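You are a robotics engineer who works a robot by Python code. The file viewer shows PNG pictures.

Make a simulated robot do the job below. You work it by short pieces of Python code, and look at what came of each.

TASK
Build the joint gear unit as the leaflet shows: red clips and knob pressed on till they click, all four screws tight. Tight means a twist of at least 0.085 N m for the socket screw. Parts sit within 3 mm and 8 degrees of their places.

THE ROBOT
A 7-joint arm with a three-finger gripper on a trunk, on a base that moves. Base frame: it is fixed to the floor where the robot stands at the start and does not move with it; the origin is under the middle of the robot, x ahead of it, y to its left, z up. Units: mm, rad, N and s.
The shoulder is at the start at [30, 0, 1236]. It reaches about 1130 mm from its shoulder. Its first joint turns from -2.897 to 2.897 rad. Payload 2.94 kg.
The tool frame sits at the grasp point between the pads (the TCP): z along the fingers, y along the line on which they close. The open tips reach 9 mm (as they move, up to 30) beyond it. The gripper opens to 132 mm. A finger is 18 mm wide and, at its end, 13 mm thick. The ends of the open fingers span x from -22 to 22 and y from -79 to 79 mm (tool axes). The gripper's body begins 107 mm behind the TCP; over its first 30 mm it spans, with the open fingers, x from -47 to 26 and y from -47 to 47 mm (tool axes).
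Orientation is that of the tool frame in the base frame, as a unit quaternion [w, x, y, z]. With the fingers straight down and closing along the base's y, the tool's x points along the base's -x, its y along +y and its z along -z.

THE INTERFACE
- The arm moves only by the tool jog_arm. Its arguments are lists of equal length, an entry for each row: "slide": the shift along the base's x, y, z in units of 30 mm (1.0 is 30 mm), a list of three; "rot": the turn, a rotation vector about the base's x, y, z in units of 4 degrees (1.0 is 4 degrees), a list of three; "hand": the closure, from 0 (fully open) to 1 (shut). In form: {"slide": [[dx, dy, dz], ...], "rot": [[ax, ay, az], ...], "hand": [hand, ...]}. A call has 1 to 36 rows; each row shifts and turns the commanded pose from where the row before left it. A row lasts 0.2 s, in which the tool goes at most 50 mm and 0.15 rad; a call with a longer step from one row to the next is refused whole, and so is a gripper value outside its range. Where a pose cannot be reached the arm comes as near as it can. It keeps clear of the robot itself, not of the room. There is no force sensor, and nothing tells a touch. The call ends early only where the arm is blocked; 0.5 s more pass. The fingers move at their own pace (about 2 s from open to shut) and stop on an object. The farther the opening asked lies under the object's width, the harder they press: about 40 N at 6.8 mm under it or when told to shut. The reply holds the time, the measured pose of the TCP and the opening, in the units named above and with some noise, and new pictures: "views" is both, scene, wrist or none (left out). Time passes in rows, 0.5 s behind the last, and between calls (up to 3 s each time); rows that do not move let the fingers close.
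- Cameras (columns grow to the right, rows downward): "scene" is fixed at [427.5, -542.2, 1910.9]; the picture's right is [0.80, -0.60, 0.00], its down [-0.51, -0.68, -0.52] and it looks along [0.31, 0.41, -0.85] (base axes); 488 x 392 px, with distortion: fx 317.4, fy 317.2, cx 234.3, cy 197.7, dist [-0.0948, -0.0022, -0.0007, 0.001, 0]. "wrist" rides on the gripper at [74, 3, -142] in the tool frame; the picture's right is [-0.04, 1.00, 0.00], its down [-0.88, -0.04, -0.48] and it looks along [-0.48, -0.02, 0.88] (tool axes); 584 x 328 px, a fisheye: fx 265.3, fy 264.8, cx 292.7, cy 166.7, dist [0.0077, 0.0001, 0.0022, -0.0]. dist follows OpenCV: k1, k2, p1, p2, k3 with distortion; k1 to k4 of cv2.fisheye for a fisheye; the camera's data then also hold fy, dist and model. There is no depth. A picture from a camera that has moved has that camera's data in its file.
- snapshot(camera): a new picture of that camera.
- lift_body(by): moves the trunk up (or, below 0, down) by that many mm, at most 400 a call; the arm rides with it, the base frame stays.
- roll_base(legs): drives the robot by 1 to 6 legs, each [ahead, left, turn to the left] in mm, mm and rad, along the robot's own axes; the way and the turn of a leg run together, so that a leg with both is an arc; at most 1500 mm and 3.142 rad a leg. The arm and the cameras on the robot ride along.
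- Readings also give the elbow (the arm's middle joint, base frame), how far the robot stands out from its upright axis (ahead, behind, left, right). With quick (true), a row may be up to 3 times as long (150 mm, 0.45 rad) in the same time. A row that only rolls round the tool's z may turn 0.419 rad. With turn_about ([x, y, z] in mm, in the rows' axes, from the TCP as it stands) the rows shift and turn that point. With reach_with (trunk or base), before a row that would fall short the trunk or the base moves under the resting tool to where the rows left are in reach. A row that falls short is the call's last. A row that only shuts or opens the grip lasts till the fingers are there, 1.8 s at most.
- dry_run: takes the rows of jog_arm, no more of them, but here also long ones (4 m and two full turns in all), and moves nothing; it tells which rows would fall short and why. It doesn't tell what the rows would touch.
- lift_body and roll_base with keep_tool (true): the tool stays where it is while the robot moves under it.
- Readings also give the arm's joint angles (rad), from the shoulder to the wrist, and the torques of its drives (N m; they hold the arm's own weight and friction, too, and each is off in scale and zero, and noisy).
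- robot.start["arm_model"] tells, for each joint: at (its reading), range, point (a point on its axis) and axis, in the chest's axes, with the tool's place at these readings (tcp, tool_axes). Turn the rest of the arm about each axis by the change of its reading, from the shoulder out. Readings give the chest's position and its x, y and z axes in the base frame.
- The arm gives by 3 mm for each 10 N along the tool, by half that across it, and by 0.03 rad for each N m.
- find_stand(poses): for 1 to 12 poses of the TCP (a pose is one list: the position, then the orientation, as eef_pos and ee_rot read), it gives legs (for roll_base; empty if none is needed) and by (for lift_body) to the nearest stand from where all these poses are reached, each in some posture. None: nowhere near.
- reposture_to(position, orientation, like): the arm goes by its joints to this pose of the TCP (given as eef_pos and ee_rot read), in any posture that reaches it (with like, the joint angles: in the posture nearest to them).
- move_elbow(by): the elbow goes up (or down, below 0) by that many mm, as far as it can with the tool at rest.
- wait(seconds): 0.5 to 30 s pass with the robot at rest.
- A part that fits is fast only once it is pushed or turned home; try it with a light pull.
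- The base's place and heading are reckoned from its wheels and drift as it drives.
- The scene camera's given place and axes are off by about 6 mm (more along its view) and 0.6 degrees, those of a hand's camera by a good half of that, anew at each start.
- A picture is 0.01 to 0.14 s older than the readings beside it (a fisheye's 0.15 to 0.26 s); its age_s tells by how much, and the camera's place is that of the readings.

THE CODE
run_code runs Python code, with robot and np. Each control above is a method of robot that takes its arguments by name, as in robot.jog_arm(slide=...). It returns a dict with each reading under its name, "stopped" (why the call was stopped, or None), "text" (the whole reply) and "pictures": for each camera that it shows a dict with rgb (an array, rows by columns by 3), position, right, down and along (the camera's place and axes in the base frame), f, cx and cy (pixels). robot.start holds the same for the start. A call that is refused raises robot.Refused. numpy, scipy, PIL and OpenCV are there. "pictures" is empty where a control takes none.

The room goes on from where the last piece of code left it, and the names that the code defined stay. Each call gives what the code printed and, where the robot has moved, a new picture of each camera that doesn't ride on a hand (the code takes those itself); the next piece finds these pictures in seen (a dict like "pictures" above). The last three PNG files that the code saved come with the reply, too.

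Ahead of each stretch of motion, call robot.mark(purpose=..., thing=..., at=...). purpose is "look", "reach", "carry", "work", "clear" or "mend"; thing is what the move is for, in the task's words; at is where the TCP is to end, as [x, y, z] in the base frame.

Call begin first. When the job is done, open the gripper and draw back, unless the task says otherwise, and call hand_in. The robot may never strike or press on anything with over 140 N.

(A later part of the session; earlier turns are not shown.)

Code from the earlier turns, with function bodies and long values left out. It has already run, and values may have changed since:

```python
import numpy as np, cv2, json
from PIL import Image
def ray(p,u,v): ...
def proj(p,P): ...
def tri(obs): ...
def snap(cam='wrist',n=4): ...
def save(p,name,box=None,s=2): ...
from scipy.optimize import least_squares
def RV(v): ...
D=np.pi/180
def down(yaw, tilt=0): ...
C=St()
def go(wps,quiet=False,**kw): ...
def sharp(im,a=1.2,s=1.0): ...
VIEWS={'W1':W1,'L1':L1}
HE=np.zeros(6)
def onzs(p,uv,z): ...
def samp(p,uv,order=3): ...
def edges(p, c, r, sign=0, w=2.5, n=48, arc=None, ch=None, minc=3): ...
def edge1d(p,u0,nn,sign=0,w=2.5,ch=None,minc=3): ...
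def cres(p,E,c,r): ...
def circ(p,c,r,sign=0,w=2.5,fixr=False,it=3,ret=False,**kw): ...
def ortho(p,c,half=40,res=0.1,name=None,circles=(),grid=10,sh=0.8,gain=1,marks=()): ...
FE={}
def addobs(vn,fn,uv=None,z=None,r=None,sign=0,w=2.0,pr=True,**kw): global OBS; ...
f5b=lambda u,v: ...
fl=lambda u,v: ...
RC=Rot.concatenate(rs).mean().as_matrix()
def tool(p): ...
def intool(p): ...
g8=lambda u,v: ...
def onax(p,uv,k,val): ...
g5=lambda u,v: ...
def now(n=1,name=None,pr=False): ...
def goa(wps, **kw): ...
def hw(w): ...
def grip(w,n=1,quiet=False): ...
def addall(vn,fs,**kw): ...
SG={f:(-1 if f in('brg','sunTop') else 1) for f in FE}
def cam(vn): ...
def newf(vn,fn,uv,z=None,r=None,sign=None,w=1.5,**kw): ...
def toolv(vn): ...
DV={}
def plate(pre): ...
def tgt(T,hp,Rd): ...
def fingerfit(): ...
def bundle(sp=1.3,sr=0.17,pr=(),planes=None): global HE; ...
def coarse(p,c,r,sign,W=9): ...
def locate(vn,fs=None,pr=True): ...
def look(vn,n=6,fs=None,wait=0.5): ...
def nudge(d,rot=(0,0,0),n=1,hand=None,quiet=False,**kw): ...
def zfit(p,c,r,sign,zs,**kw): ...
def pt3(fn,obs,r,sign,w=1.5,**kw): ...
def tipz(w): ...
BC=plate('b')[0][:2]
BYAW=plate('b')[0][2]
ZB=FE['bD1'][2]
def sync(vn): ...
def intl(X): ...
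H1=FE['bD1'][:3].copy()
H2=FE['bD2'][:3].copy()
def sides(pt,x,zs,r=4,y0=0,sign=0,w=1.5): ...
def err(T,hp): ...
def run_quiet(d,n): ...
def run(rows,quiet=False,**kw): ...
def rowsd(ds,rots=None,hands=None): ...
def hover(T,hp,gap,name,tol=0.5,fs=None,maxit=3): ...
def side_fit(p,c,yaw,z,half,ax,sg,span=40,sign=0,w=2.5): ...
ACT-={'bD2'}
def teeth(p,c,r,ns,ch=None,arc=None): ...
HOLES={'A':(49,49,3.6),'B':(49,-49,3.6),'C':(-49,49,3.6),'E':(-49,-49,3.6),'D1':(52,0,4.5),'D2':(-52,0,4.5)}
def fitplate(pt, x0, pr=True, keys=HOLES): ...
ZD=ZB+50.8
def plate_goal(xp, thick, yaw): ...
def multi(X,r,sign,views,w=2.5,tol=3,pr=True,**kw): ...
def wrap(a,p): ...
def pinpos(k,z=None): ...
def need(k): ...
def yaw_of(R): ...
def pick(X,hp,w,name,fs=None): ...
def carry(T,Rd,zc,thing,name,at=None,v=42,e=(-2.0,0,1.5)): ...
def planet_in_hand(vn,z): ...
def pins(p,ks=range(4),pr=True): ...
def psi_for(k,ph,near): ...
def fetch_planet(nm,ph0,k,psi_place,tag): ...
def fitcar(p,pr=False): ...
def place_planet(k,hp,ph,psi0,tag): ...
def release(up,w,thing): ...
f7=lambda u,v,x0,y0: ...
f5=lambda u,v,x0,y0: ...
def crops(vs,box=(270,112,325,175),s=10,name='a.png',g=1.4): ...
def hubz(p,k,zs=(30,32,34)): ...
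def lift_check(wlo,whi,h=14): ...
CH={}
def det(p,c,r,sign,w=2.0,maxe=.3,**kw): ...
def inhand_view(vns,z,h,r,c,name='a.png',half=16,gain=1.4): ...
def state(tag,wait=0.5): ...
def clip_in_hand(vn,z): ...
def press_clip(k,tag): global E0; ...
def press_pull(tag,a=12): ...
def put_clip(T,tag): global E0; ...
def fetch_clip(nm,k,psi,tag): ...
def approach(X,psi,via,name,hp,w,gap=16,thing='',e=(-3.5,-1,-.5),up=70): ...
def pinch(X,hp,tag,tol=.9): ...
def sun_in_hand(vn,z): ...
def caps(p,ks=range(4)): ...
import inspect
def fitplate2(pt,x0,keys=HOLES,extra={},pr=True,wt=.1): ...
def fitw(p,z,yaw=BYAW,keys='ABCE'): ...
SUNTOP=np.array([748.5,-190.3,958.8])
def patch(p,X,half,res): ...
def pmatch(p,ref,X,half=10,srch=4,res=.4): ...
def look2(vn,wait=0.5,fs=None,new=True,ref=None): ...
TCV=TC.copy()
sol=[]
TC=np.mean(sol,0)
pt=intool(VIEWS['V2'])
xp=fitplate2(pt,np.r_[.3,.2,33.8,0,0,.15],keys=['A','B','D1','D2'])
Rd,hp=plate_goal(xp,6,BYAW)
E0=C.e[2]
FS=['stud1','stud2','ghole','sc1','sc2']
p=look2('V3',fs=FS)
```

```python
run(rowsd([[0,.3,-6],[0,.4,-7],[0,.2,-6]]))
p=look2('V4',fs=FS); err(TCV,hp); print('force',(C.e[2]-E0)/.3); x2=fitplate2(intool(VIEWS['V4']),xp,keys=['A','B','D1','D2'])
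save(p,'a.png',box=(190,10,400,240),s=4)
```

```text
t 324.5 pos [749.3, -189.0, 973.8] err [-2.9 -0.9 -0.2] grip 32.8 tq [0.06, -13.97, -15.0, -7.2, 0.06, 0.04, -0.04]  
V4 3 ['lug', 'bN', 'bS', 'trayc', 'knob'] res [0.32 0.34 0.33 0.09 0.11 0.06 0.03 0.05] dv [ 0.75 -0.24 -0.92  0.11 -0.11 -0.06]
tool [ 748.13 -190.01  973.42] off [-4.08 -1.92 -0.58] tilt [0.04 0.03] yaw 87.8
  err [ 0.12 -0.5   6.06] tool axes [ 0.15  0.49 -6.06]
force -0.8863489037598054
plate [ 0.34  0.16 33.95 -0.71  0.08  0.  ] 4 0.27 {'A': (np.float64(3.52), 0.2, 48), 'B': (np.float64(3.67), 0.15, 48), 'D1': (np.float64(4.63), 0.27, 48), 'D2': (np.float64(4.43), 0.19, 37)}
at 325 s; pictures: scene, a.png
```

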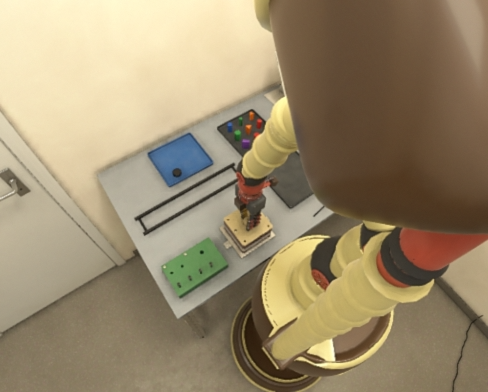

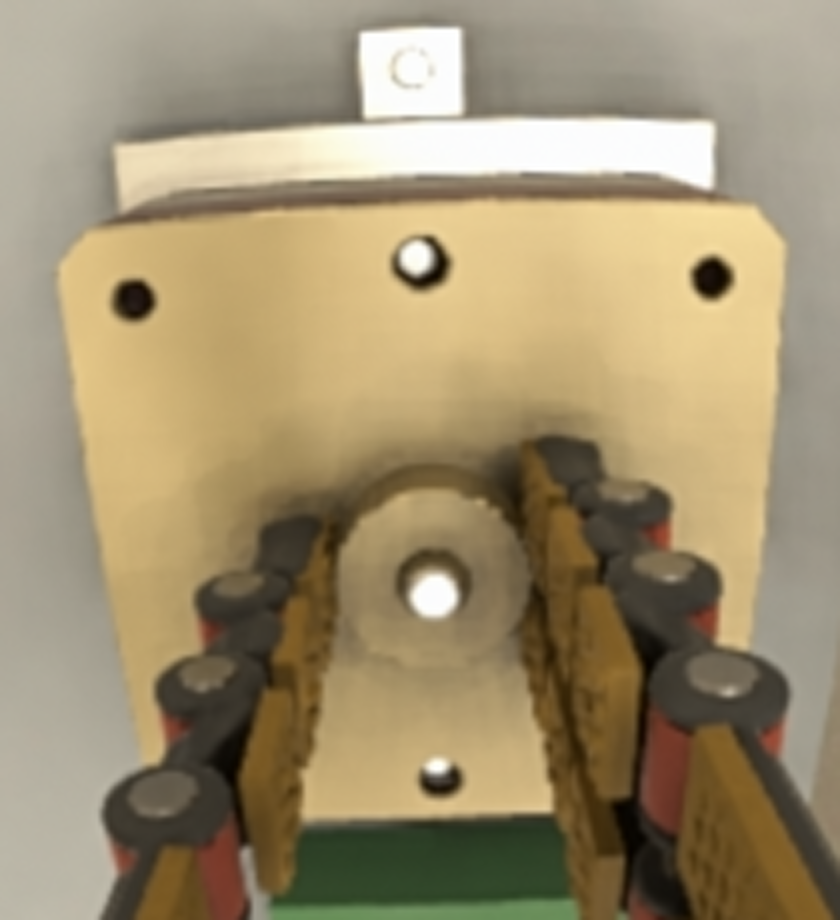

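```python
run(rowsd([[0,.5,-2],[0,.1,-3],[0,0,-2.3]]))
p=look2('V5',fs=FS); err(TCV,hp); print('force',(C.e[2]-E0)/.3); x2=fitplate2(intool(VIEWS['V5']),xp,keys=['A','B','D1','D2'])
save(p,'a.png',box=(190,10,400,240),s=4)
```

```text
t 325.8 pos [748.9, -188.7, 967.8] err [-3.3 -1.2  1.1] grip 32.8 tq [-0.45, -11.65, -13.27, -6.44, 0.02, 0.07, -0.02]  
V5 3 ['lug', 'bN', 'bS', 'trayc', 'knob'] res [0.31 0.35 0.11 0.14 0.14 0.02 0.04 0.07] dv [ 0.41  0.11 -1.1   0.04 -0.04 -0.13]
tool [ 748.07 -189.1   968.16] off [-4.14 -1.61  1.46] tilt [0.03 0.  ] yaw 87.79
  err [0.05 0.39 0.8 ] tool axes [ 0.04 -0.4  -0.8 ]
force 5.921177183051138
plate [ 0.32  0.28 33.97  0.16  0.15  0.08] 4 0.09 {'A': (np.float64(3.53), 0.15, 48), 'B': (np.float64(3.65), 0.11, 48), 'D1': (np.float64(4.7), 0.17, 48), 'D2': (np.float64(4.98), 0.26, 48)}
at 326 s; pictures: scene, a.png
```

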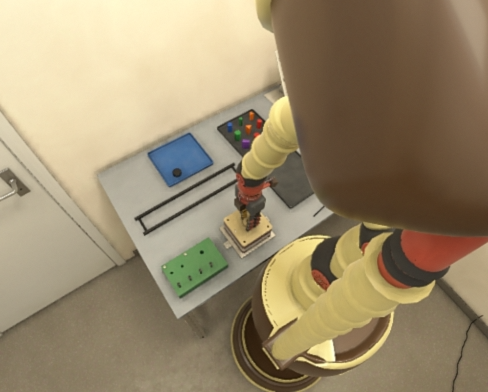

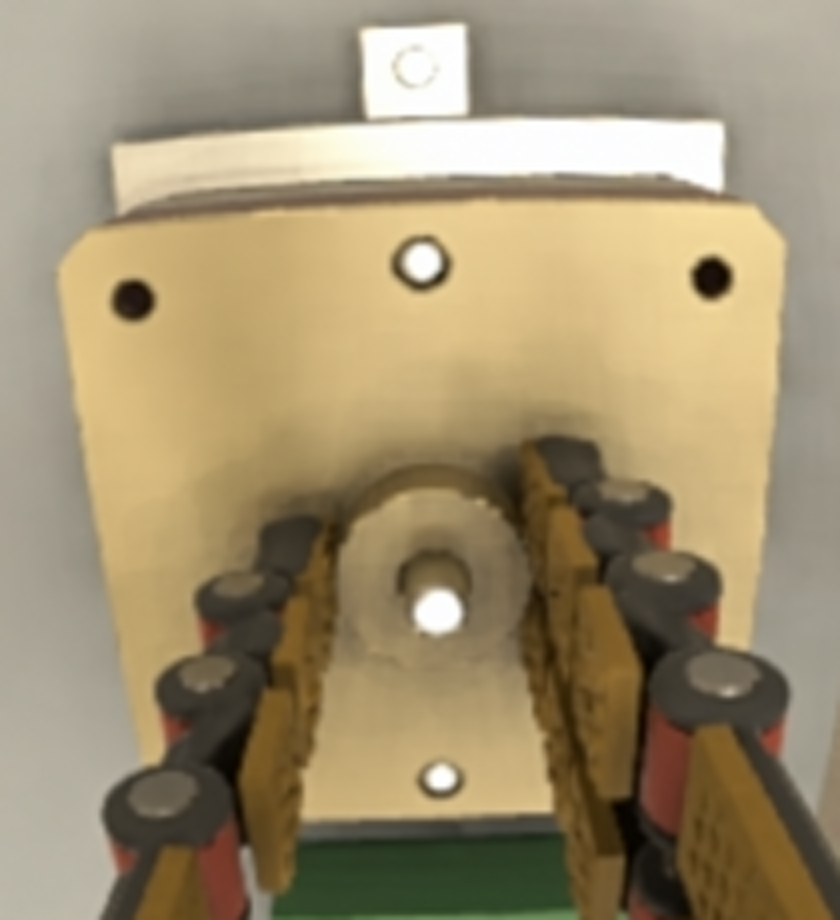

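```python
print(C.last['joint angles'], C.last["joints allow a turn about the tool's z of"], C.last['elbow'], C.last['stands out'])
def cor(k,z=ZB+52): 
    a,b,_=HOLES[k]; return np.r_[BC[:2],z]+RV([0,0,BYAW*D])@[a,b,0]
for k in 'ABCE':
    T=cor(k,ZB+52+36)-C.e; d=T-C.p
    for sg in(1,-1):
        rows=dict(slide=[(d/30).tolist()]+[[0,0,0]]*18,rot=[[0,0,0]]+[[0,0,sg*10/4]]*18,hand=[C.h]*19)
        r=robot.dry_run(**rows); print(k,sg,r['text'][:500])
```

```text
[-0.014, -0.175, 0.836, 2.126, 0.009, 0.353, -1.541] [4.538, -1.396] [749.6, -371.7, 1612.4] [397.0, 277.0, 276.0, 270.0]
A 1 would fall short: row 10, 11, 12, 13, 14, 15, 16, 17, 18, 19 (row 10: joint 4, 7 at its end (1 is at the shoulder); short by 2.0 mm and 0.105 rad; another posture of the arm reaches the last pose; with reach_with the robot looks for a place from which the rows are in reach)
A -1 every row is in reach
B 1 would fall short: row 10, 11, 12, 13, 14, 15, 16, 17, 18, 19 (row 10: joint 4, 7 at its end (1 is at the shoulder); short by 2.0 mm and 0.052 rad; another posture of the arm reaches the last pose; with reach_with the robot looks for a place from which the rows are in reach)
B -1 every row is in reach
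C 1 would fall short: row 12, 13, 14, 15, 16, 17, 18, 19 (row 12: joint 4, 7 at its end (1 is at the shoulder); short by 2.0 mm and 0.157 rad; another posture of the arm reaches the last pose; with reach_with the robot looks for a place from which the rows are in reach)
C -1 every row is in reach
E 1 would fall short: row 13, 14, 15, 16, 17, 18, 19 (row 13: joint 4, 7 at its end (1 is at the shoulder); short by 2.0 mm and 0.175 rad; another posture of the arm reaches the last pose; with reach_with the robot looks for a place from which the rows are in reach)
E -1 every row is in reach
at 326 s; pictures: scene
```

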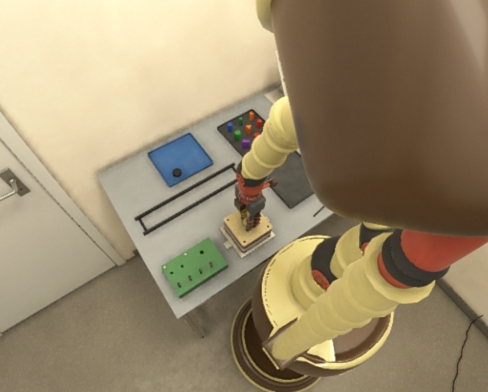

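```python
obs=[]
for vn in ['S2a','S3','H2','H3','H5','H6','V2','V5','S2b']:
    p_=cam(vn); im=p_['rgb'].astype(float); m=(im[...,0]>1.7*im[...,1])&(im[...,0]>90); m[:,:400]=0; m[190:]=0
    n,lab,st,ce=cv2.connectedComponentsWithStats(cv2.morphologyEx(m.astype(np.uint8),cv2.MORPH_CLOSE,np.ones((5,5))))
    i=1+st[1:,4].argmax(); obs.append((p_,*ce[i])); print(vn,ce[i].round(1),st[i,4])
print(tri(obs)); print(C.last['chest position'],C.last['robot x, y, heading'],C.last['trunk travel left (down, up)'])
save(cam('V5'),'a.png',s=2)
s_=snap('scene',4); save(s_,'b.png',box=(180,100,420,340),s=4)
```

```text
S2a [416.3  85.6] 369
S3 [419.  90.] 425
H2 [438.4 107.9] 379
H3 [439.9 110.2] 498
H5 [455.8 122.1] 660
H6 [426.8 102.6] 402
V2 [420.1  97.7] 327
V5 [435.4 106.9] 504
S2b [429.8 100.1] 543
(array([ 755.35867478, -331.56352497,  870.50539485]), [0.7921077255071762, 0.2654839417619916, 0.5670666628623424, 1.4482734095163867, 1.2812000252396023, 0.37044490129789387, 0.10407968388213368, 0.1292934344503939, 0.9942936770571488])
[749.0, -531.8, 1239.3] [747.8, -534.7, 1.552] [-300.0, 240.0]
at 326 s; pictures: a.png, b.png
```

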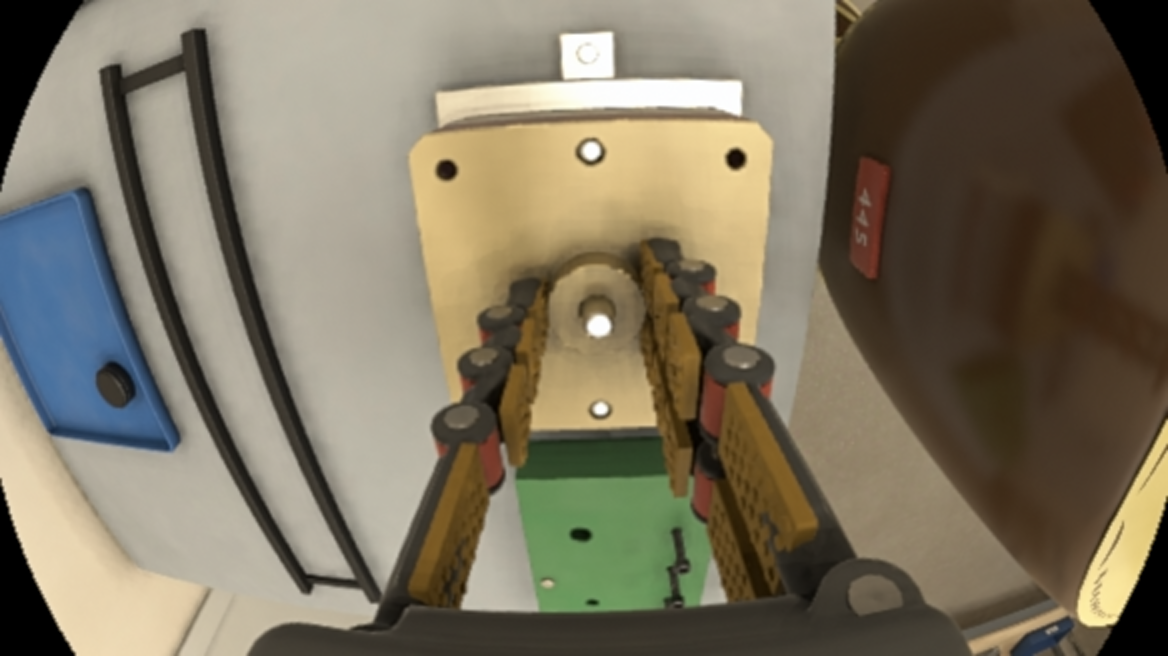

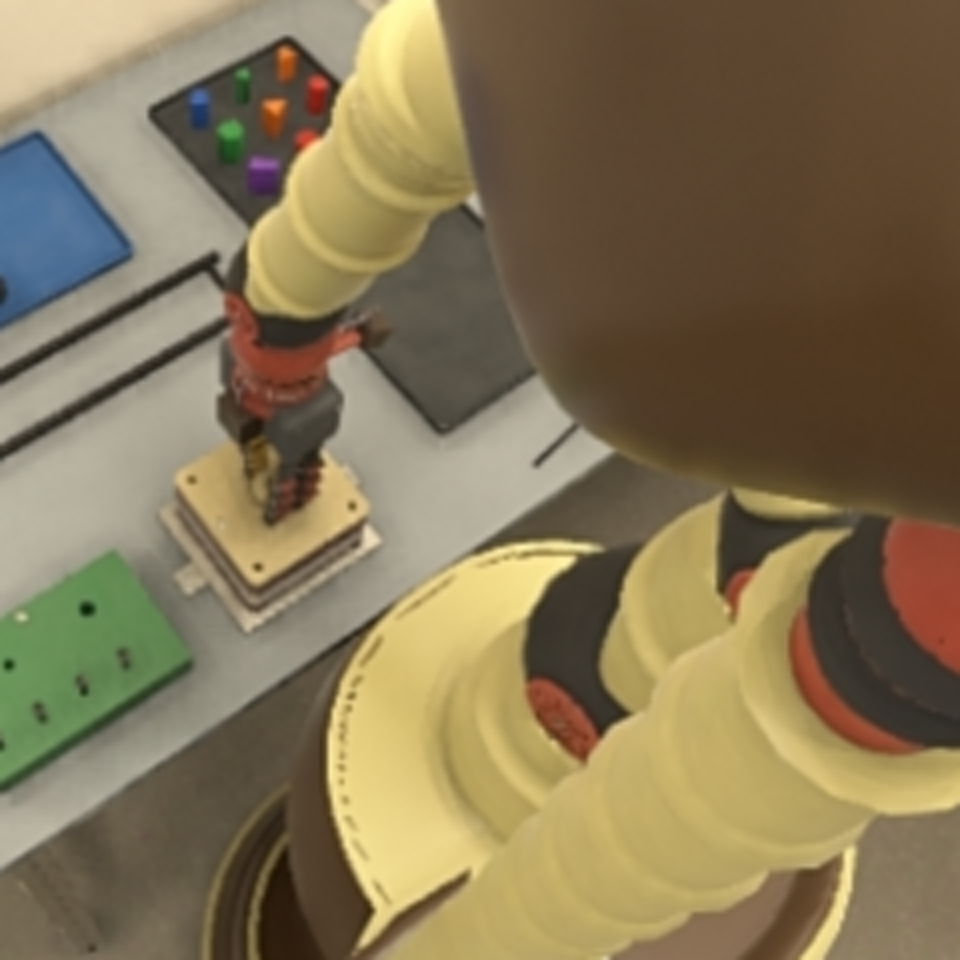

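```python
O=[]
for vn in ['S2a','S3','H6','V2','V5','H2']:
    p_=cam(vn); im=p_['rgb'].astype(float); m=(im[...,0]>170)&(im[...,1]>150)&(im[...,0]-im[...,2]>50)
    for v in range(120,255,12):
        u=np.nonzero(m[v,490:])[0]
        if len(u)>4: O.append((p_['position'],ray(p_,490+u[0]-.5,v)))
def res_(x):
    o=[]
    for c,d in O:
        X=c+d*(x[0]-c[2])/d[2]; o.append((np.hypot((X[0]-x[2])/x[4],X[1]-x[3])-x[1])*abs(d[2]))
    return np.r_[o,(x[2]-748)*.05,(x[3]+535)*.05,(x[4]-1)*10]
s_=least_squares(res_,[1000,170,748,-535,1],loss='soft_l1'); print(len(O),s_.x.round(1),np.abs(s_.fun).max(),'front y',s_.x[3]+s_.x[1])
```

```text
53 [1042.1  181.9  745.9 -539.6    1.1] 1.0506554957576892 front y -357.7029434198546
at 326 s; pictures: none, as the robot has not moved
```

```python
for k in 'ABCE': ACT.discard('h'+k)
robot.mark(purpose='clear',thing='cover',at=[740,-192,1015])
run(rowsd([[0,0,1.2],[0,0,0]],hands=[C.h,hw(44)]),quiet=True)
run(rowsd([[0,0,10],[0,0,22],[-8,-2,16]],hands=[hw(44),hw(44),hw(44)]))
p=look2('V6',fs=FS); save(p,'a.png',s=2)
xw=fitplate2(p,np.r_[BC[:2],ZB+52,0,0,BYAW],keys='ABCE',wt=.3); print(xw[2]-ZB)
```

```text
t 328.4 pos [739.1, -189.8, 1013.7] err [-5.1 -0.3 -2.2] grip 44.0 tq [-0.25, -11.33, -14.09, -8.55, 0.08, 0.22, -0.05]  
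V6 4 ['lug', 'bN', 'bS', 'trayc', 'knob'] res [0.36 0.3  0.37 0.05 0.09 0.16 0.09 0.19 0.19] dv [-0.13 -1.25 -1.92  0.02  0.07 -0.03]
tool [ 739.45 -191.09 1015.35] off [-4.76 -1.6  -0.55] tilt [-0.06 -0.09] yaw 88.32
plate [ 748.69 -188.84  933.34   -0.     -0.     -1.86] 2 0.0 {'A': (np.float64(3.48), 0.24, 48), 'B': (np.float64(3.58), 0.17, 48), 'C': (np.float64(1982.4), 0.0, 2), 'E': (np.float64(3.27), 0.5, 15)}
51.513601278854594
at 329 s; pictures: scene, a.png
```

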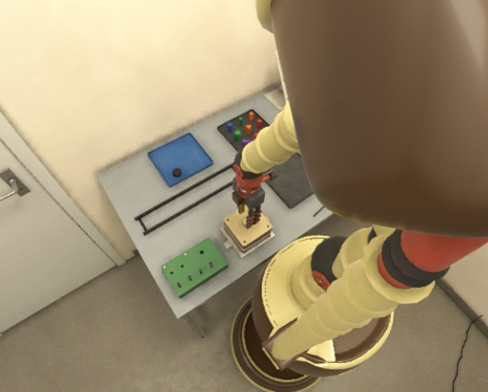

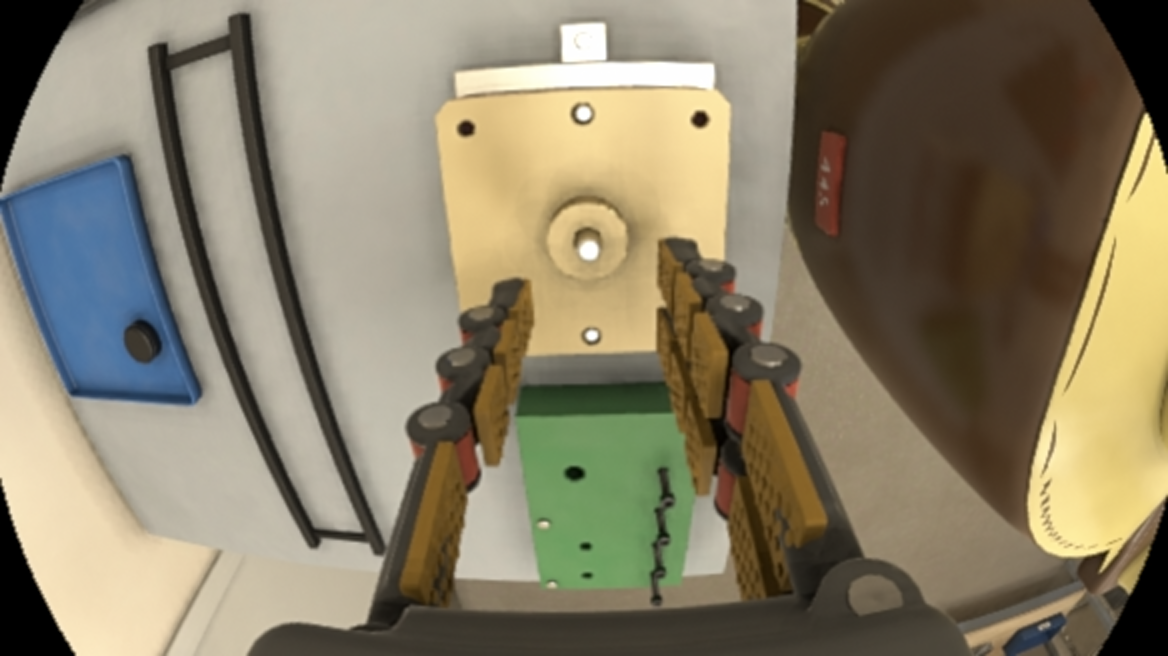

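```python
ZK=ZB+51.8
for k in 'AB':
    FE['k'+k]=np.r_[circ(p,cor(k,ZK),3.6,1)[0],3.6]; SG['k'+k]=1; ACT.add('k'+k); print(k,FE['k'+k].round(2),cor(k,ZK).round(2))
for k,X in(('dt1',H1),('dt2',H2)):
    c_=circ(p,np.r_[X[:2],ZD],3.1,-1,w=1.5); print(k,c_)
X1=FE['sc1'][:3].copy(); hp=np.array([0,1.0,23.5]); Rd=down(87.8); T=tgt(X1,hp,Rd)
robot.mark(purpose='reach',thing='socket screw',at=list(T))
C.e=np.array([-4,-1.5,-.3])
goa([(np.array([650,-215,1012]),Rd),(T+[8,2,45],Rd),(T+[0,0,15],Rd)],v=42,blend=35,hand=hw(22),hspan=(.2,1))
p=look('W0'); err(X1,hp); save(p,'a.png',s=2); save(p,'b.png',box=(250,100,350,200),s=8)
```

```text
A [ 799.27 -141.51  933.63    3.6 ] [ 799.27 -142.66  933.63]
B [ 796.12 -239.34  933.63    3.6 ] [ 795.53 -240.59  933.63]
dt1 (array([ 800.6048752 , -191.03935924,  932.62562052]), np.float64(3.0417719005289694), 0.07, 48)
dt2 (array([ 696.27926822, -187.29358126,  932.62562052]), np.float64(2.908501022588627), 0.08, 48)
t 330.7 pos [567.8, -226.8, 964.1] err [-2.9 -1.6  0.5] grip 22.2 tq [0.08, -14.89, -14.65, -6.7, 0.0, 0.13, 0.01]  
W0 no landmarks
tool [ 563.27 -227.38  968.26] off [-7.39 -2.2   4.7 ] tilt [-0.32  0.04] yaw 87.84
  err [-3.52 -0.68 20.  ] tool axes [ -3.6    0.8  -19.98]
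at 331 s; pictures: scene, a.png, b.png
```

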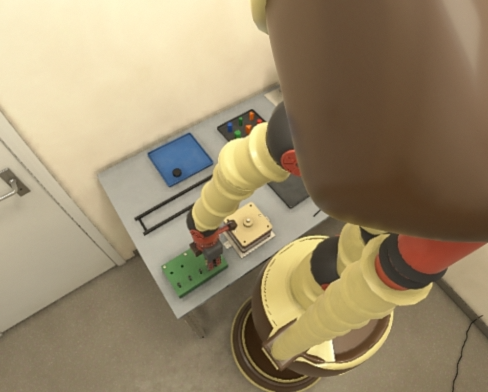

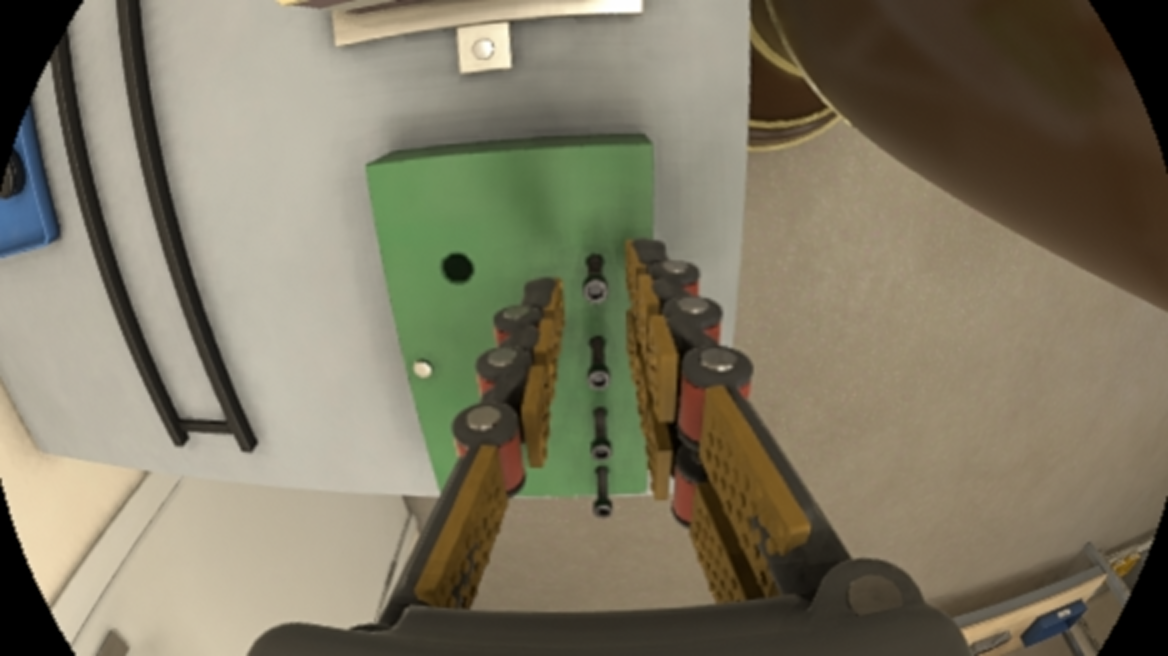

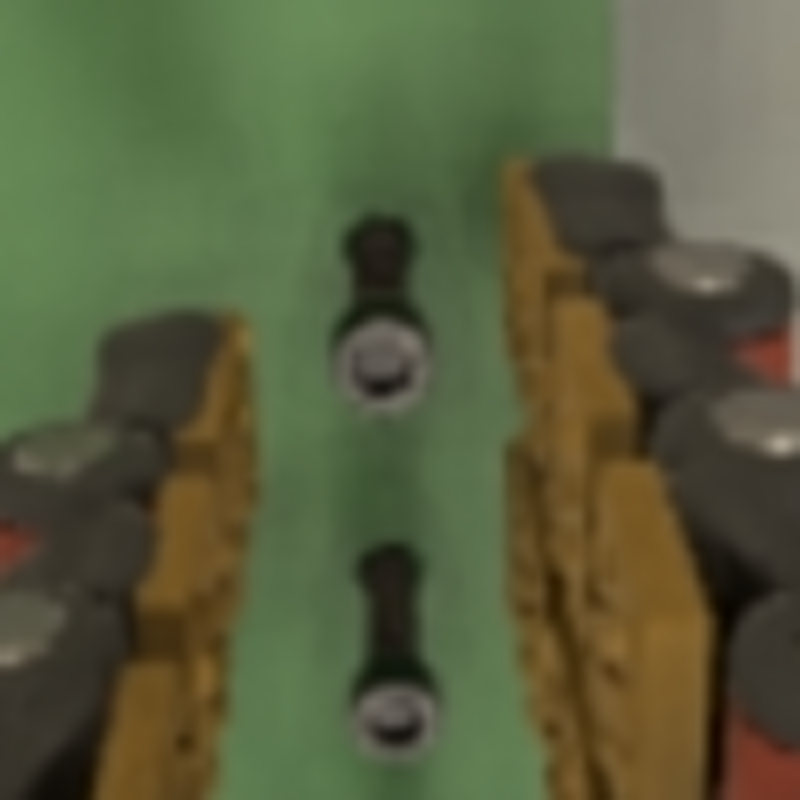

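```python
DV['W0']=np.zeros(6); p=cam('W0'); print(toolv('W0')[0], toolv('W0')[0]-C.p)
print(CH)
for k in ['ghole','stud1','sc1','sc2']:
    for kw in ({},{'ch':[-.5,1,-.5]}):
        try: print(k,FE[k].round(2),SG.get(k),circ(p,FE[k][:3],FE[k][3],SG.get(k,1) if not kw else 1,w=2,**kw))
        except Exception as ex: print(k,ex)
ortho(p,[545,-205,895],half=85,res=.17,name='a.png',gain=1.4,circles=[(*FE['ghole'][:2],7.2),(*FE['stud1'][:2],4)])
ortho(p,[566,-227,924.8],half=20,res=.05,name='b.png',gain=1.6,circles=[(*FE['sc1'][:2],5)],grid=5)
```

```text
[ 567.60573708 -227.24384662  965.05205621] [-3.04993046 -2.0573092   1.5006586 ]
{'cl1': [1, 0, 0], 'cl2': [1, 0, 0], 'cl3': [1, 0, 0], 'cl4': [1, 0, 0]}
ghole [ 568.95 -167.42  895.      7.21] 1 (array([ 568.85335726, -167.56893155,  895.        ]), np.float64(6.979059408830067), 0.2, 48)
ghole [ 568.95 -167.42  895.      7.21] 1 (array([ 568.99352492, -167.55083414,  895.        ]), np.float64(6.840074838796384), 0.2, 48)
stud1 [ 520.2  -140.55  896.82    4.  ] -1 (array([ 519.38307869, -140.10863039,  896.82464822]), np.float64(4.318402495052125), 0.14, 48)
stud1 [ 520.2  -140.55  896.82    4.  ] -1 (array([ 519.89454251, -140.50881829,  896.82464822]), np.float64(4.7737053719492355), 0.19, 48)
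sc1 [ 566.62 -227.69  924.75    3.09] 1 (array([ 565.86938634, -227.15074814,  924.75139761]), np.float64(2.9545479917629462), 0.09, 48)
sc1 [ 566.62 -227.69  924.75    3.09] 1 (array([ 566.29932482, -227.33529801,  924.75139761]), np.float64(4.959334412609292), 0.26, 47)
sc2 [ 526.6  -226.06  925.02    3.1 ] 1 (array([ 526.17849913, -225.79999351,  925.02033625]), np.float64(2.8507919675717615), 0.19, 46)
sc2 [ 526.6  -226.06  925.02    3.1 ] 1 (array([ 526.61005567, -225.74075221,  925.02033625]), np.float64(4.9604844379938315), 0.4, 46)
at 331 s; pictures: a.png, b.png
```

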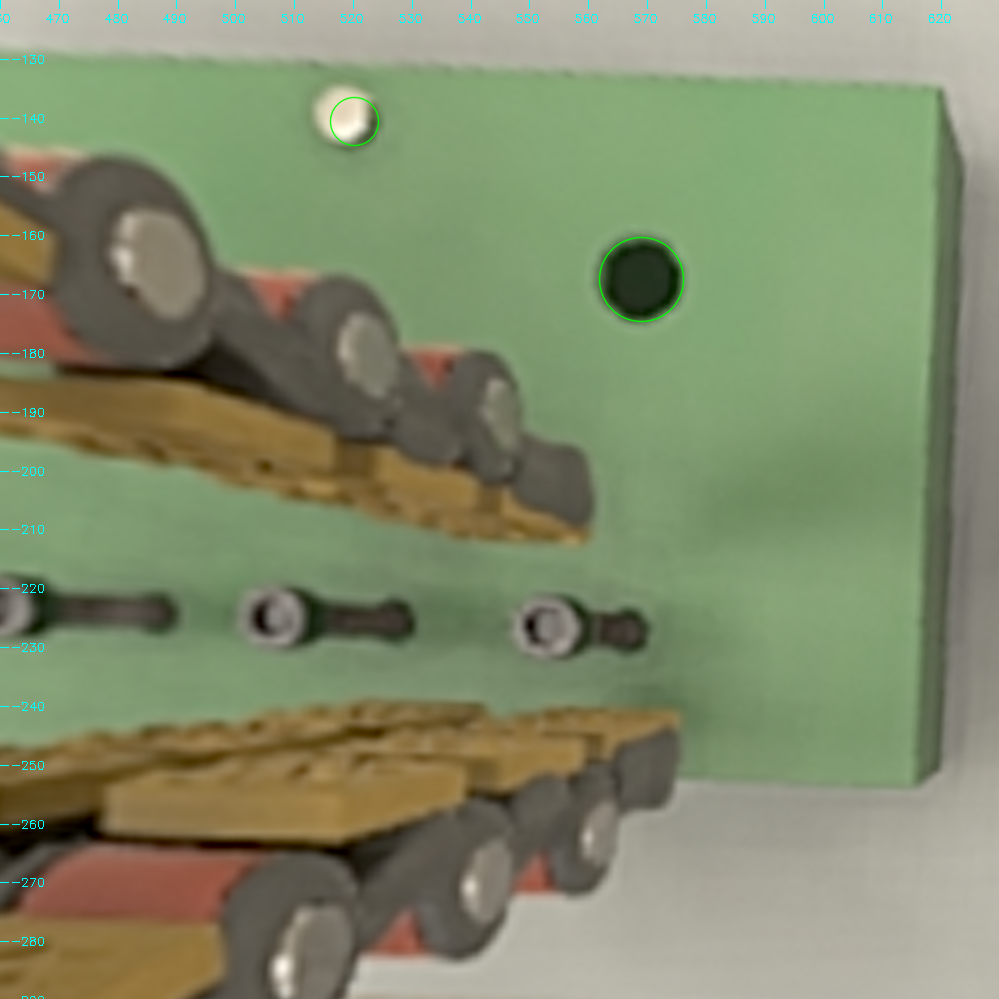

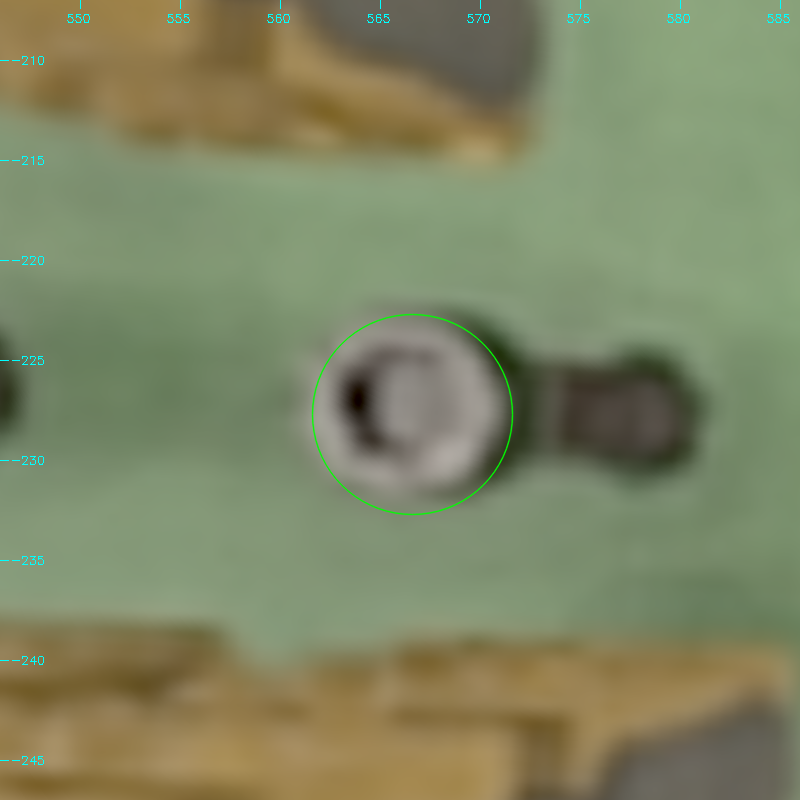

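```python
src=inspect.getsource(locate).replace("if stage==0:\n","if stage==0:\n                if f in NOC: continue\n")
NOC={'sc1','sc2','sc3','sc4'}; exec(src)
def relook(vn,fs=None):
    locate(vn,fs); P,R=toolv(vn); C.P=P; C.Ra=R; C.e=P-C.p; C.eR=R@C.R.T; print('tool',P.round(2),'off',C.e.round(2),'tilt',(R[:2,2]/D).round(2),'yaw',round(yaw_of(R),2)); return cam(vn)
p=relook('W0',['ghole','stud1','sc1','sc2'])
for k,X in(('sc1',X1),('sc2',FE['sc2'][:3]),('sc3',[486.6,-224.5,924.9]),('sc4',[446.7,-223,924.9])):
    print(k,circ(p,X,3,1,w=2),circ(p,X,5,1,w=2,ch=[-.5,1,-.5]))
    print('  tri',multi(X,3,1,['W0','V6','H6','S3','V2','V3','V4','H4'],w=2,maxe=.5))
err(X1,hp)
```

```text
W0 located by 4 med 0.2 max 0.86 dv [ 0.81 -0.05  0.79 -0.12 -0.05 -0.01]
tool [ 568.55 -227.57  965.76] off [-2.11 -2.38  2.21] tilt [-0.21 -0.07] yaw 87.95
sc1 (array([ 566.53189218, -227.54902575,  924.75139761]), np.float64(2.963172869940898), 0.09, 48) (array([ 566.96167774, -227.73464919,  924.75139761]), np.float64(4.9791901635335165), 0.26, 47)
[ 566.8  -227.76  925.43] ['W0', 'V6', 'H6', 'S3', 'V2', 'V3', 'V4', 'H4'] [0.27 0.16 0.15 0.39 0.21 0.12 0.09 0.18]
  tri [ 566.7972666  -227.76192885  925.42981078]
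sc2 (array([ 526.71532981, -226.18386055,  925.02033625]), np.float64(2.862970594033991), 0.19, 46) (array([ 527.14272678, -226.12674648,  925.02033625]), np.float64(4.983574465120493), 0.41, 46)
[ 526.96 -226.23  925.51] ['W0', 'V6', 'H6', 'S3', 'V2', 'V3', 'V4'] [0.08 0.14 0.13 0.38 0.07 0.04 0.23]
  tri [ 526.96388031 -226.22905393  925.50675439]
sc3 (array([ 486.03057175, -224.65904711,  924.9       ]), np.float64(2.65700931828289), 0.1, 40) (array([ 487.19477143, -224.60569027,  924.9       ]), np.float64(5.0293651161478055), 0.49, 44)
[ 485.69 -224.79  924.42] ['W0', 'V6', 'H6', 'S3', 'V2', 'V3'] [0.16 0.21 0.23 0.17 0.1  0.09]
  tri [ 485.68993355 -224.78608386  924.42185668]
sc4 (array([ 445.74724378, -223.65604102,  924.9       ]), np.float64(2.6516646015790024), 0.18, 48) (array([ 450.42544824, -222.63420049,  924.9       ]), np.float64(1.0737661794540596), 0.04, 10)
few ['W0']
  tri [ 446.7 -223.   924.9]
  err [ 1.81 -0.91 17.51] tool axes [  1.78   0.87 -17.52]
at 331 s; pictures: none, as the robot has not moved
```

```python
FB=['ghole','stud1','sc1','sc2']
run(rowsd([[-1.6,.8,-11],[0,0,-6]]))
p=look('W1',fs=FB); print(intl(X1).round(2)); pt=intool(VIEWS['W1'])
x_=intl(X1); print(circ(pt,x_,3,1,w=2))
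save(p,'b.png',box=(250,100,350,200),s=8)
```

```text
t 332.0 pos [565.8, -225.1, 947.1] err [-3.3 -0.7  0.5] grip 22.2 tq [-0.31, -14.96, -14.7, -6.36, 0.06, 0.08, -0.03]  
W1 located by 3 med 0.03 max 0.04 dv [ 0.01  0.19  0.43 -0.08  0.01  0.05]
tool [ 565.61 -225.97  947.45] off [-3.45 -1.59  0.89] tilt [-0.31 -0.02] yaw 87.93
[ 1.19  1.66 22.69]
(array([ 1.18045366,  1.67749726, 22.68907155]), np.float64(2.9885282307410965), 0.24, 48)
at 333 s; pictures: scene, b.png
```

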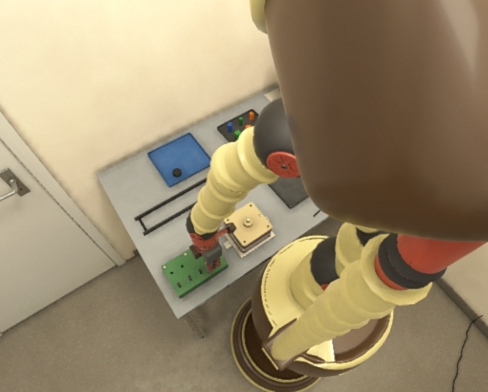

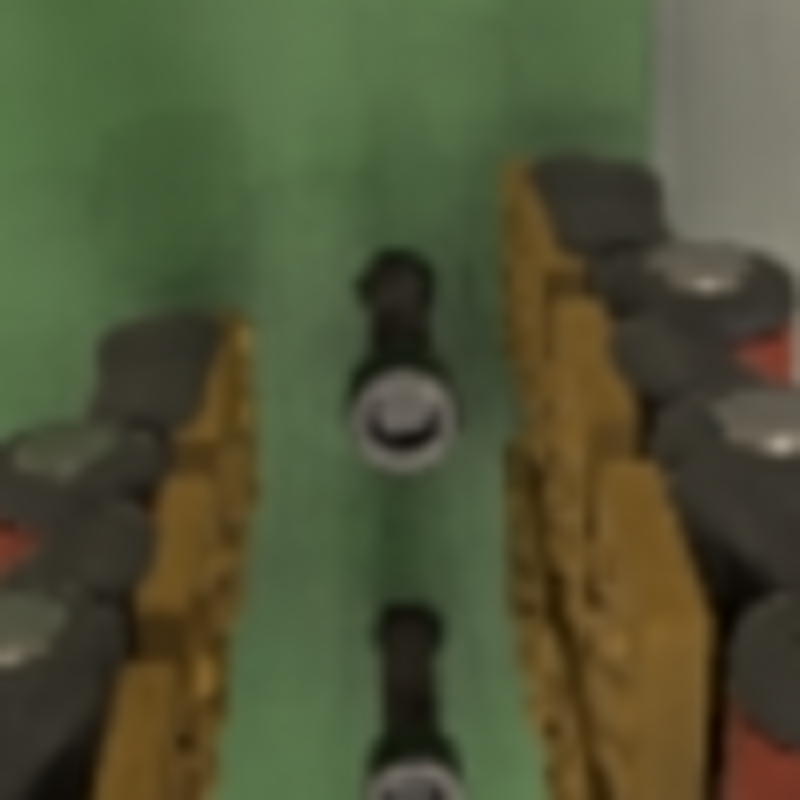

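```python
nudge([1.2,-.5,0.2],quiet=True)
p=look('W2',fs=FB,wait=0); x_=intl(X1); print(x_.round(2))
if abs(x_[0])<.8:
    grip(3); p=look('W3',fs=['ghole','stud1','sc2'],wait=0); pt=intool(VIEWS['W3']); x_=intl(X1); print(x_.round(2),circ(pt,x_,3,1,w=2))
save(p,'b.png',box=(250,100,350,200),s=8)
```

```text
W2 located by 3 med 0.07 max 0.09 dv [-0.41 -1.74  0.31 -0.14  0.16 -0.01]
tool [ 566.34 -226.25  948.21] off [-3.91 -1.36  1.46] tilt [-0.37 -0.02] yaw 87.82
[ 0.48  1.41 23.46]
t 334.7 pos [567.0, -226.4, 947.3] err [-3.3 -1.5  0.5] grip 6.5 tq [-0.38, -14.97, -14.92, -6.33, 0.08, 0.07, -0.02]  
W3 located by 2 med 0.01 max 0.01 dv [ 1.31 -0.19  0.14  0.03 -0.03  0.01]
tool [ 566.32 -226.41  947.69] off [-3.94 -1.53  0.94] tilt [-0.12 -0.03] yaw 87.65
[ 0.4   1.25 22.94] (array([-0.7390881 ,  1.36060547, 22.93564004]), np.float64(3.2286869573328576), 0.44, 46)
at 335 s; pictures: scene, b.png
```

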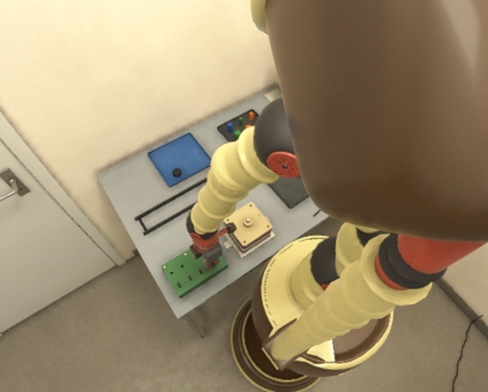

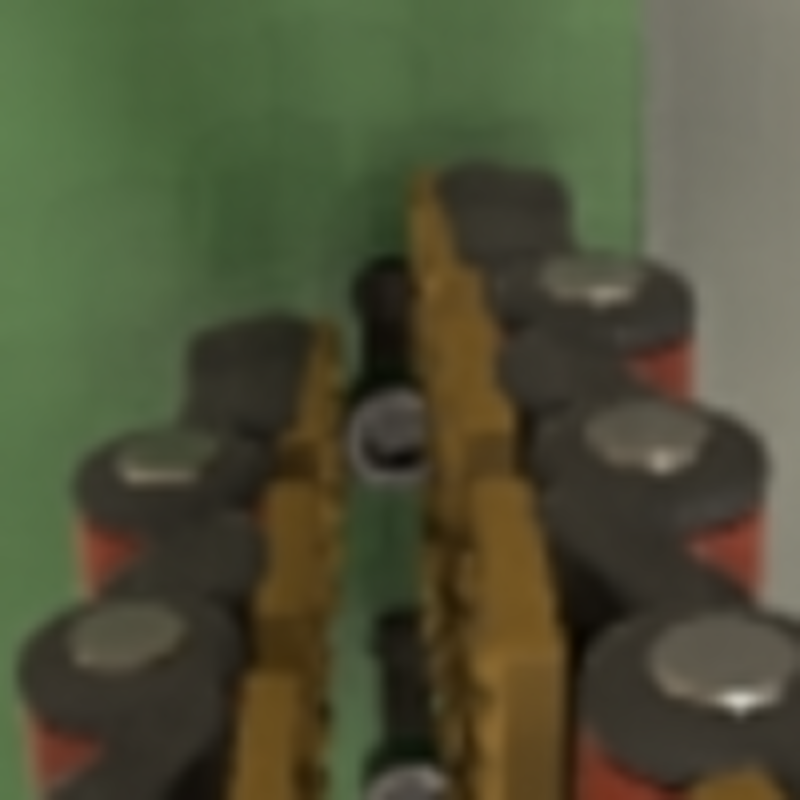

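```python
ACT.discard('sc1'); FB=['ghole','stud1','sc2']
robot.mark(purpose='carry',thing='socket screw',at=list(cor('A',ZK+42)))
r=run(rowsd([[0,0,2],[0,0,5],[0,0,9],[0,0,13],[0,0,16],[0,0,14]]))
p=look('W4',fs=FB); pt=intool(VIEWS['W4']); print(circ(pt,[-.7,1.4,22.9],3,1,w=2))
save(p,'b.png',box=(250,90,350,190),s=8)
```

```text
t 336.4 pos [566.9, -225.4, 1006.4] err [-3.4 -0.5  0.6] grip 6.2 tq [-0.57, -12.72, -14.8, -8.06, 0.0, 0.19, -0.01]  
W4 located by 3 med 0.16 max 0.57 dv [-0.06 -1.06  0.12  0.01 -0.23  0.3 ]
tool [ 566.31 -226.53 1006.4 ] off [-3.94 -1.65  0.65] tilt [0.08 0.01] yaw 87.98
(array([-0.68346948,  1.16727533, 22.9       ]), np.float64(3.1274530922609163), 0.36, 46)
at 337 s; pictures: scene, b.png
```

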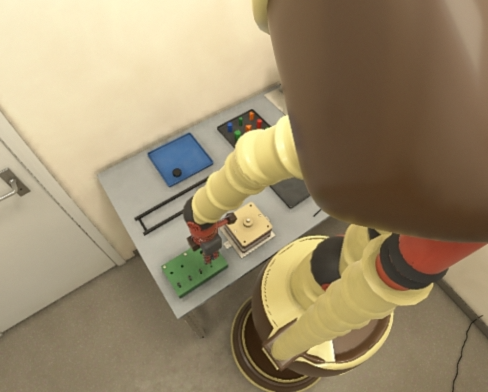

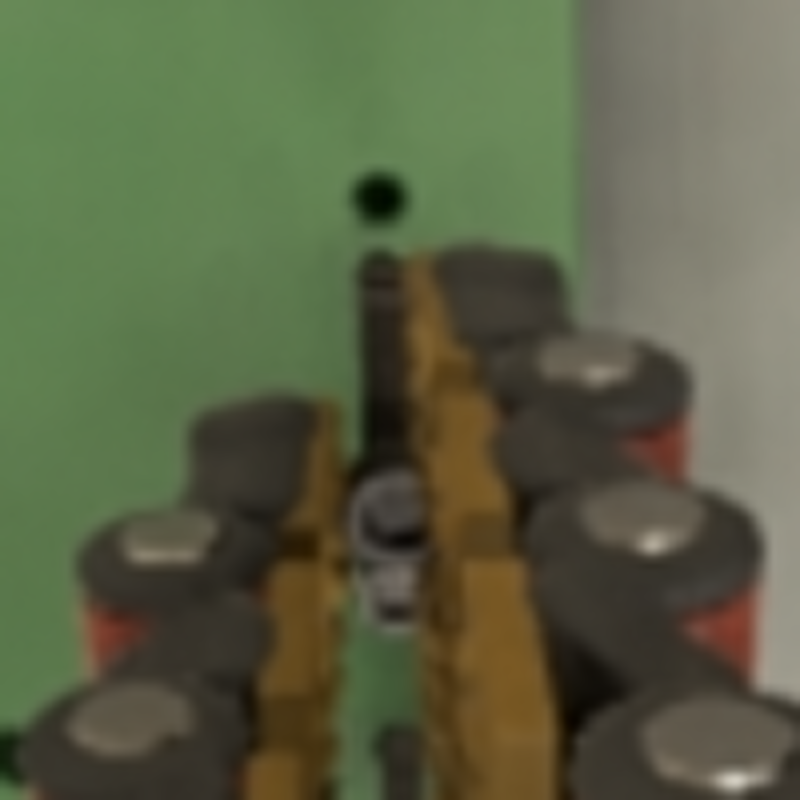

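```python
def yzview(pt,x=0,z0=15,z1=100,hy=14,res=.1,gain=1.6):
    ys=np.arange(-hy,hy,res); zs=np.arange(z0,z1,res); Y,Z=np.meshgrid(ys,zs)
    uv=proj(pt,np.stack([np.full(Y.size,x),Y.ravel(),Z.ravel()],1)).astype(np.float32)
    im=cv2.remap(sharp(pt['rgb'],.6),uv[:,0].reshape(Y.shape),uv[:,1].reshape(Y.shape),cv2.INTER_CUBIC)
    im=np.ascontiguousarray(np.clip(255*(np.clip(im,0,255)/255)**(1/gain),0,255).astype(np.uint8))
    for z in range(int(z0/10+1)*10,int(z1),10): cv2.putText(im,'-%d'%z,(0,int((z-z0)/res)+4),0,.4,(0,255,255))
    for y in(-5,0,5): cv2.line(im,(int((y+hy)/res),0),(int((y+hy)/res),12),(0,255,255))
    return im
Image.fromarray(np.hstack([yzview(intool(VIEWS[v]),-.3) for v in('W3','W4')])).save('a.png')
def screwtip(vn,x=-.3,z=82,y0=.5,pr=True):
    pt=intool(VIEWS[vn])
    # left flank of the shank and the round end of the tip
    o=[]
    for zz in (z-28,z-18,z-8):
        u=proj(pt,[[x,y0-2.6,zz],[x,y0-2.7,zz]]); n=u[1]-u[0]; n/=np.linalg.norm(n); e=edge1d(pt,u[:1],n[None],1,2,minc=1); o.append(round(onax(pt,e[0],0,x)[1],2) if len(e) else None)
    c=circ(pt,[x,y0,z],2.6,1,w=2.5,fixr=True,arc=[(-110,50)])
    if pr: print('flank',o,'tip',c)
    return c[0]
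for z in (76,78,80,82,84): screwtip('W4',z=z)
p=cam('W4'); print(circ(p,[566.7,-227.7,895],3.5,1))
```

```text
flank [np.float64(-1.87), np.float64(-1.86), np.float64(-1.93)] tip (array([ 0.54683186,  0.46912736, 76.        ]), 2.6, 0.42, 20)
flank [np.float64(-1.87), np.float64(-1.86), np.float64(-1.93)] tip (array([ 2.82316629,  0.52859728, 78.        ]), 2.6, 0.09, 22)
flank [np.float64(-1.86), np.float64(-1.94), np.float64(-1.93)] tip (array([ 2.15786006,  0.50678137, 80.        ]), 2.6, 0.09, 22)
flank [np.float64(-1.78), np.float64(-1.93), np.float64(-1.93)] tip (array([ 1.47847451,  0.49412798, 82.        ]), 2.6, 0.1, 22)
flank [np.float64(-1.86), np.float64(-1.93), np.float64(-1.93)] tip (array([ 0.82536635,  0.47538146, 84.        ]), 2.6, 0.09, 22)
(array([ 567.5946299 , -227.22282065,  895.        ]), np.float64(3.0458610491859925), 0.07, 48)
at 337 s; pictures: a.png
```

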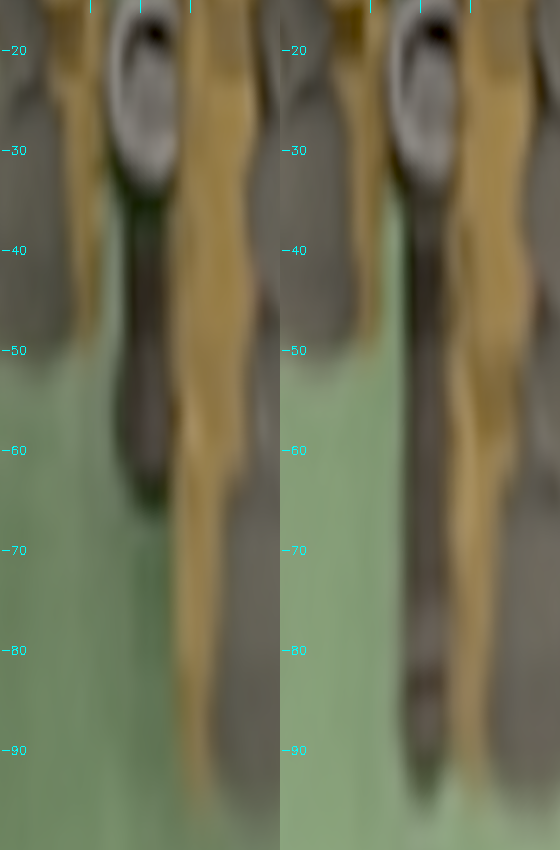

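```python
FE['dt1']=np.r_[800.6,-191.3,ZD,3.0]; FE['dt2']=np.r_[696.3,-187.4,ZD,3.0]; SG['dt1']=SG['dt2']=-1; NOC|={'dt1','dt2'}
hp=np.array([0,.55,86.5]); Rd=down(87.8); HA=np.r_[799.2,-142.0,ZK]; T=tgt(HA+[0,0,6],hp,Rd)
e=np.array([-4.1,-1.4,-.3]); Rc=C.eR.T@Rd
go([(np.r_[C.p[:2]+[6,4],1052],Rc),(np.array([690,-150,1052]),Rc),(np.r_[T[:2],1048]-e,Rc),(T-e,Rc)],v=42,blend=22)
FK=['kA','kB','dt1','dt2','ghole','stud1','stud2','sc2']
p=look2('W5',fs=FK); err(HA,hp); screwtip('W5',z=86.5); save(p,'a.png',s=2); save(p,'b.png',box=(250,90,350,190),s=8)
```

```text
t 339.2 pos [799.8, -141.5, 1025.4] err [-3.5 -1.4 -1. ] grip 6.2 tq [-0.89, -15.2, -15.61, -8.97, 0.0, -0.03, -0.03]  
W5 4 ['lug', 'bN', 'bS', 'trayc', 'knob'] res [0.15 0.28 0.29 0.31 0.28 0.41 0.48 0.71 0.27] dv [-0.13 -0.9  -0.18  0.01  0.15 -0.05]
tool [ 799.45 -141.62 1025.57] off [-3.87 -1.57 -0.86] tilt [-0.33 -0.05] yaw 87.62
  err [-0.27 -0.24  5.44] tool axes [-0.29  0.25 -5.44]
flank [np.float64(-1.94), np.float64(-2.44), np.float64(-2.63)] tip (array([ 2.70787397, -0.38140016, 86.5       ]), 2.6, 0.25, 22)
at 340 s; pictures: scene, a.png, b.png
```

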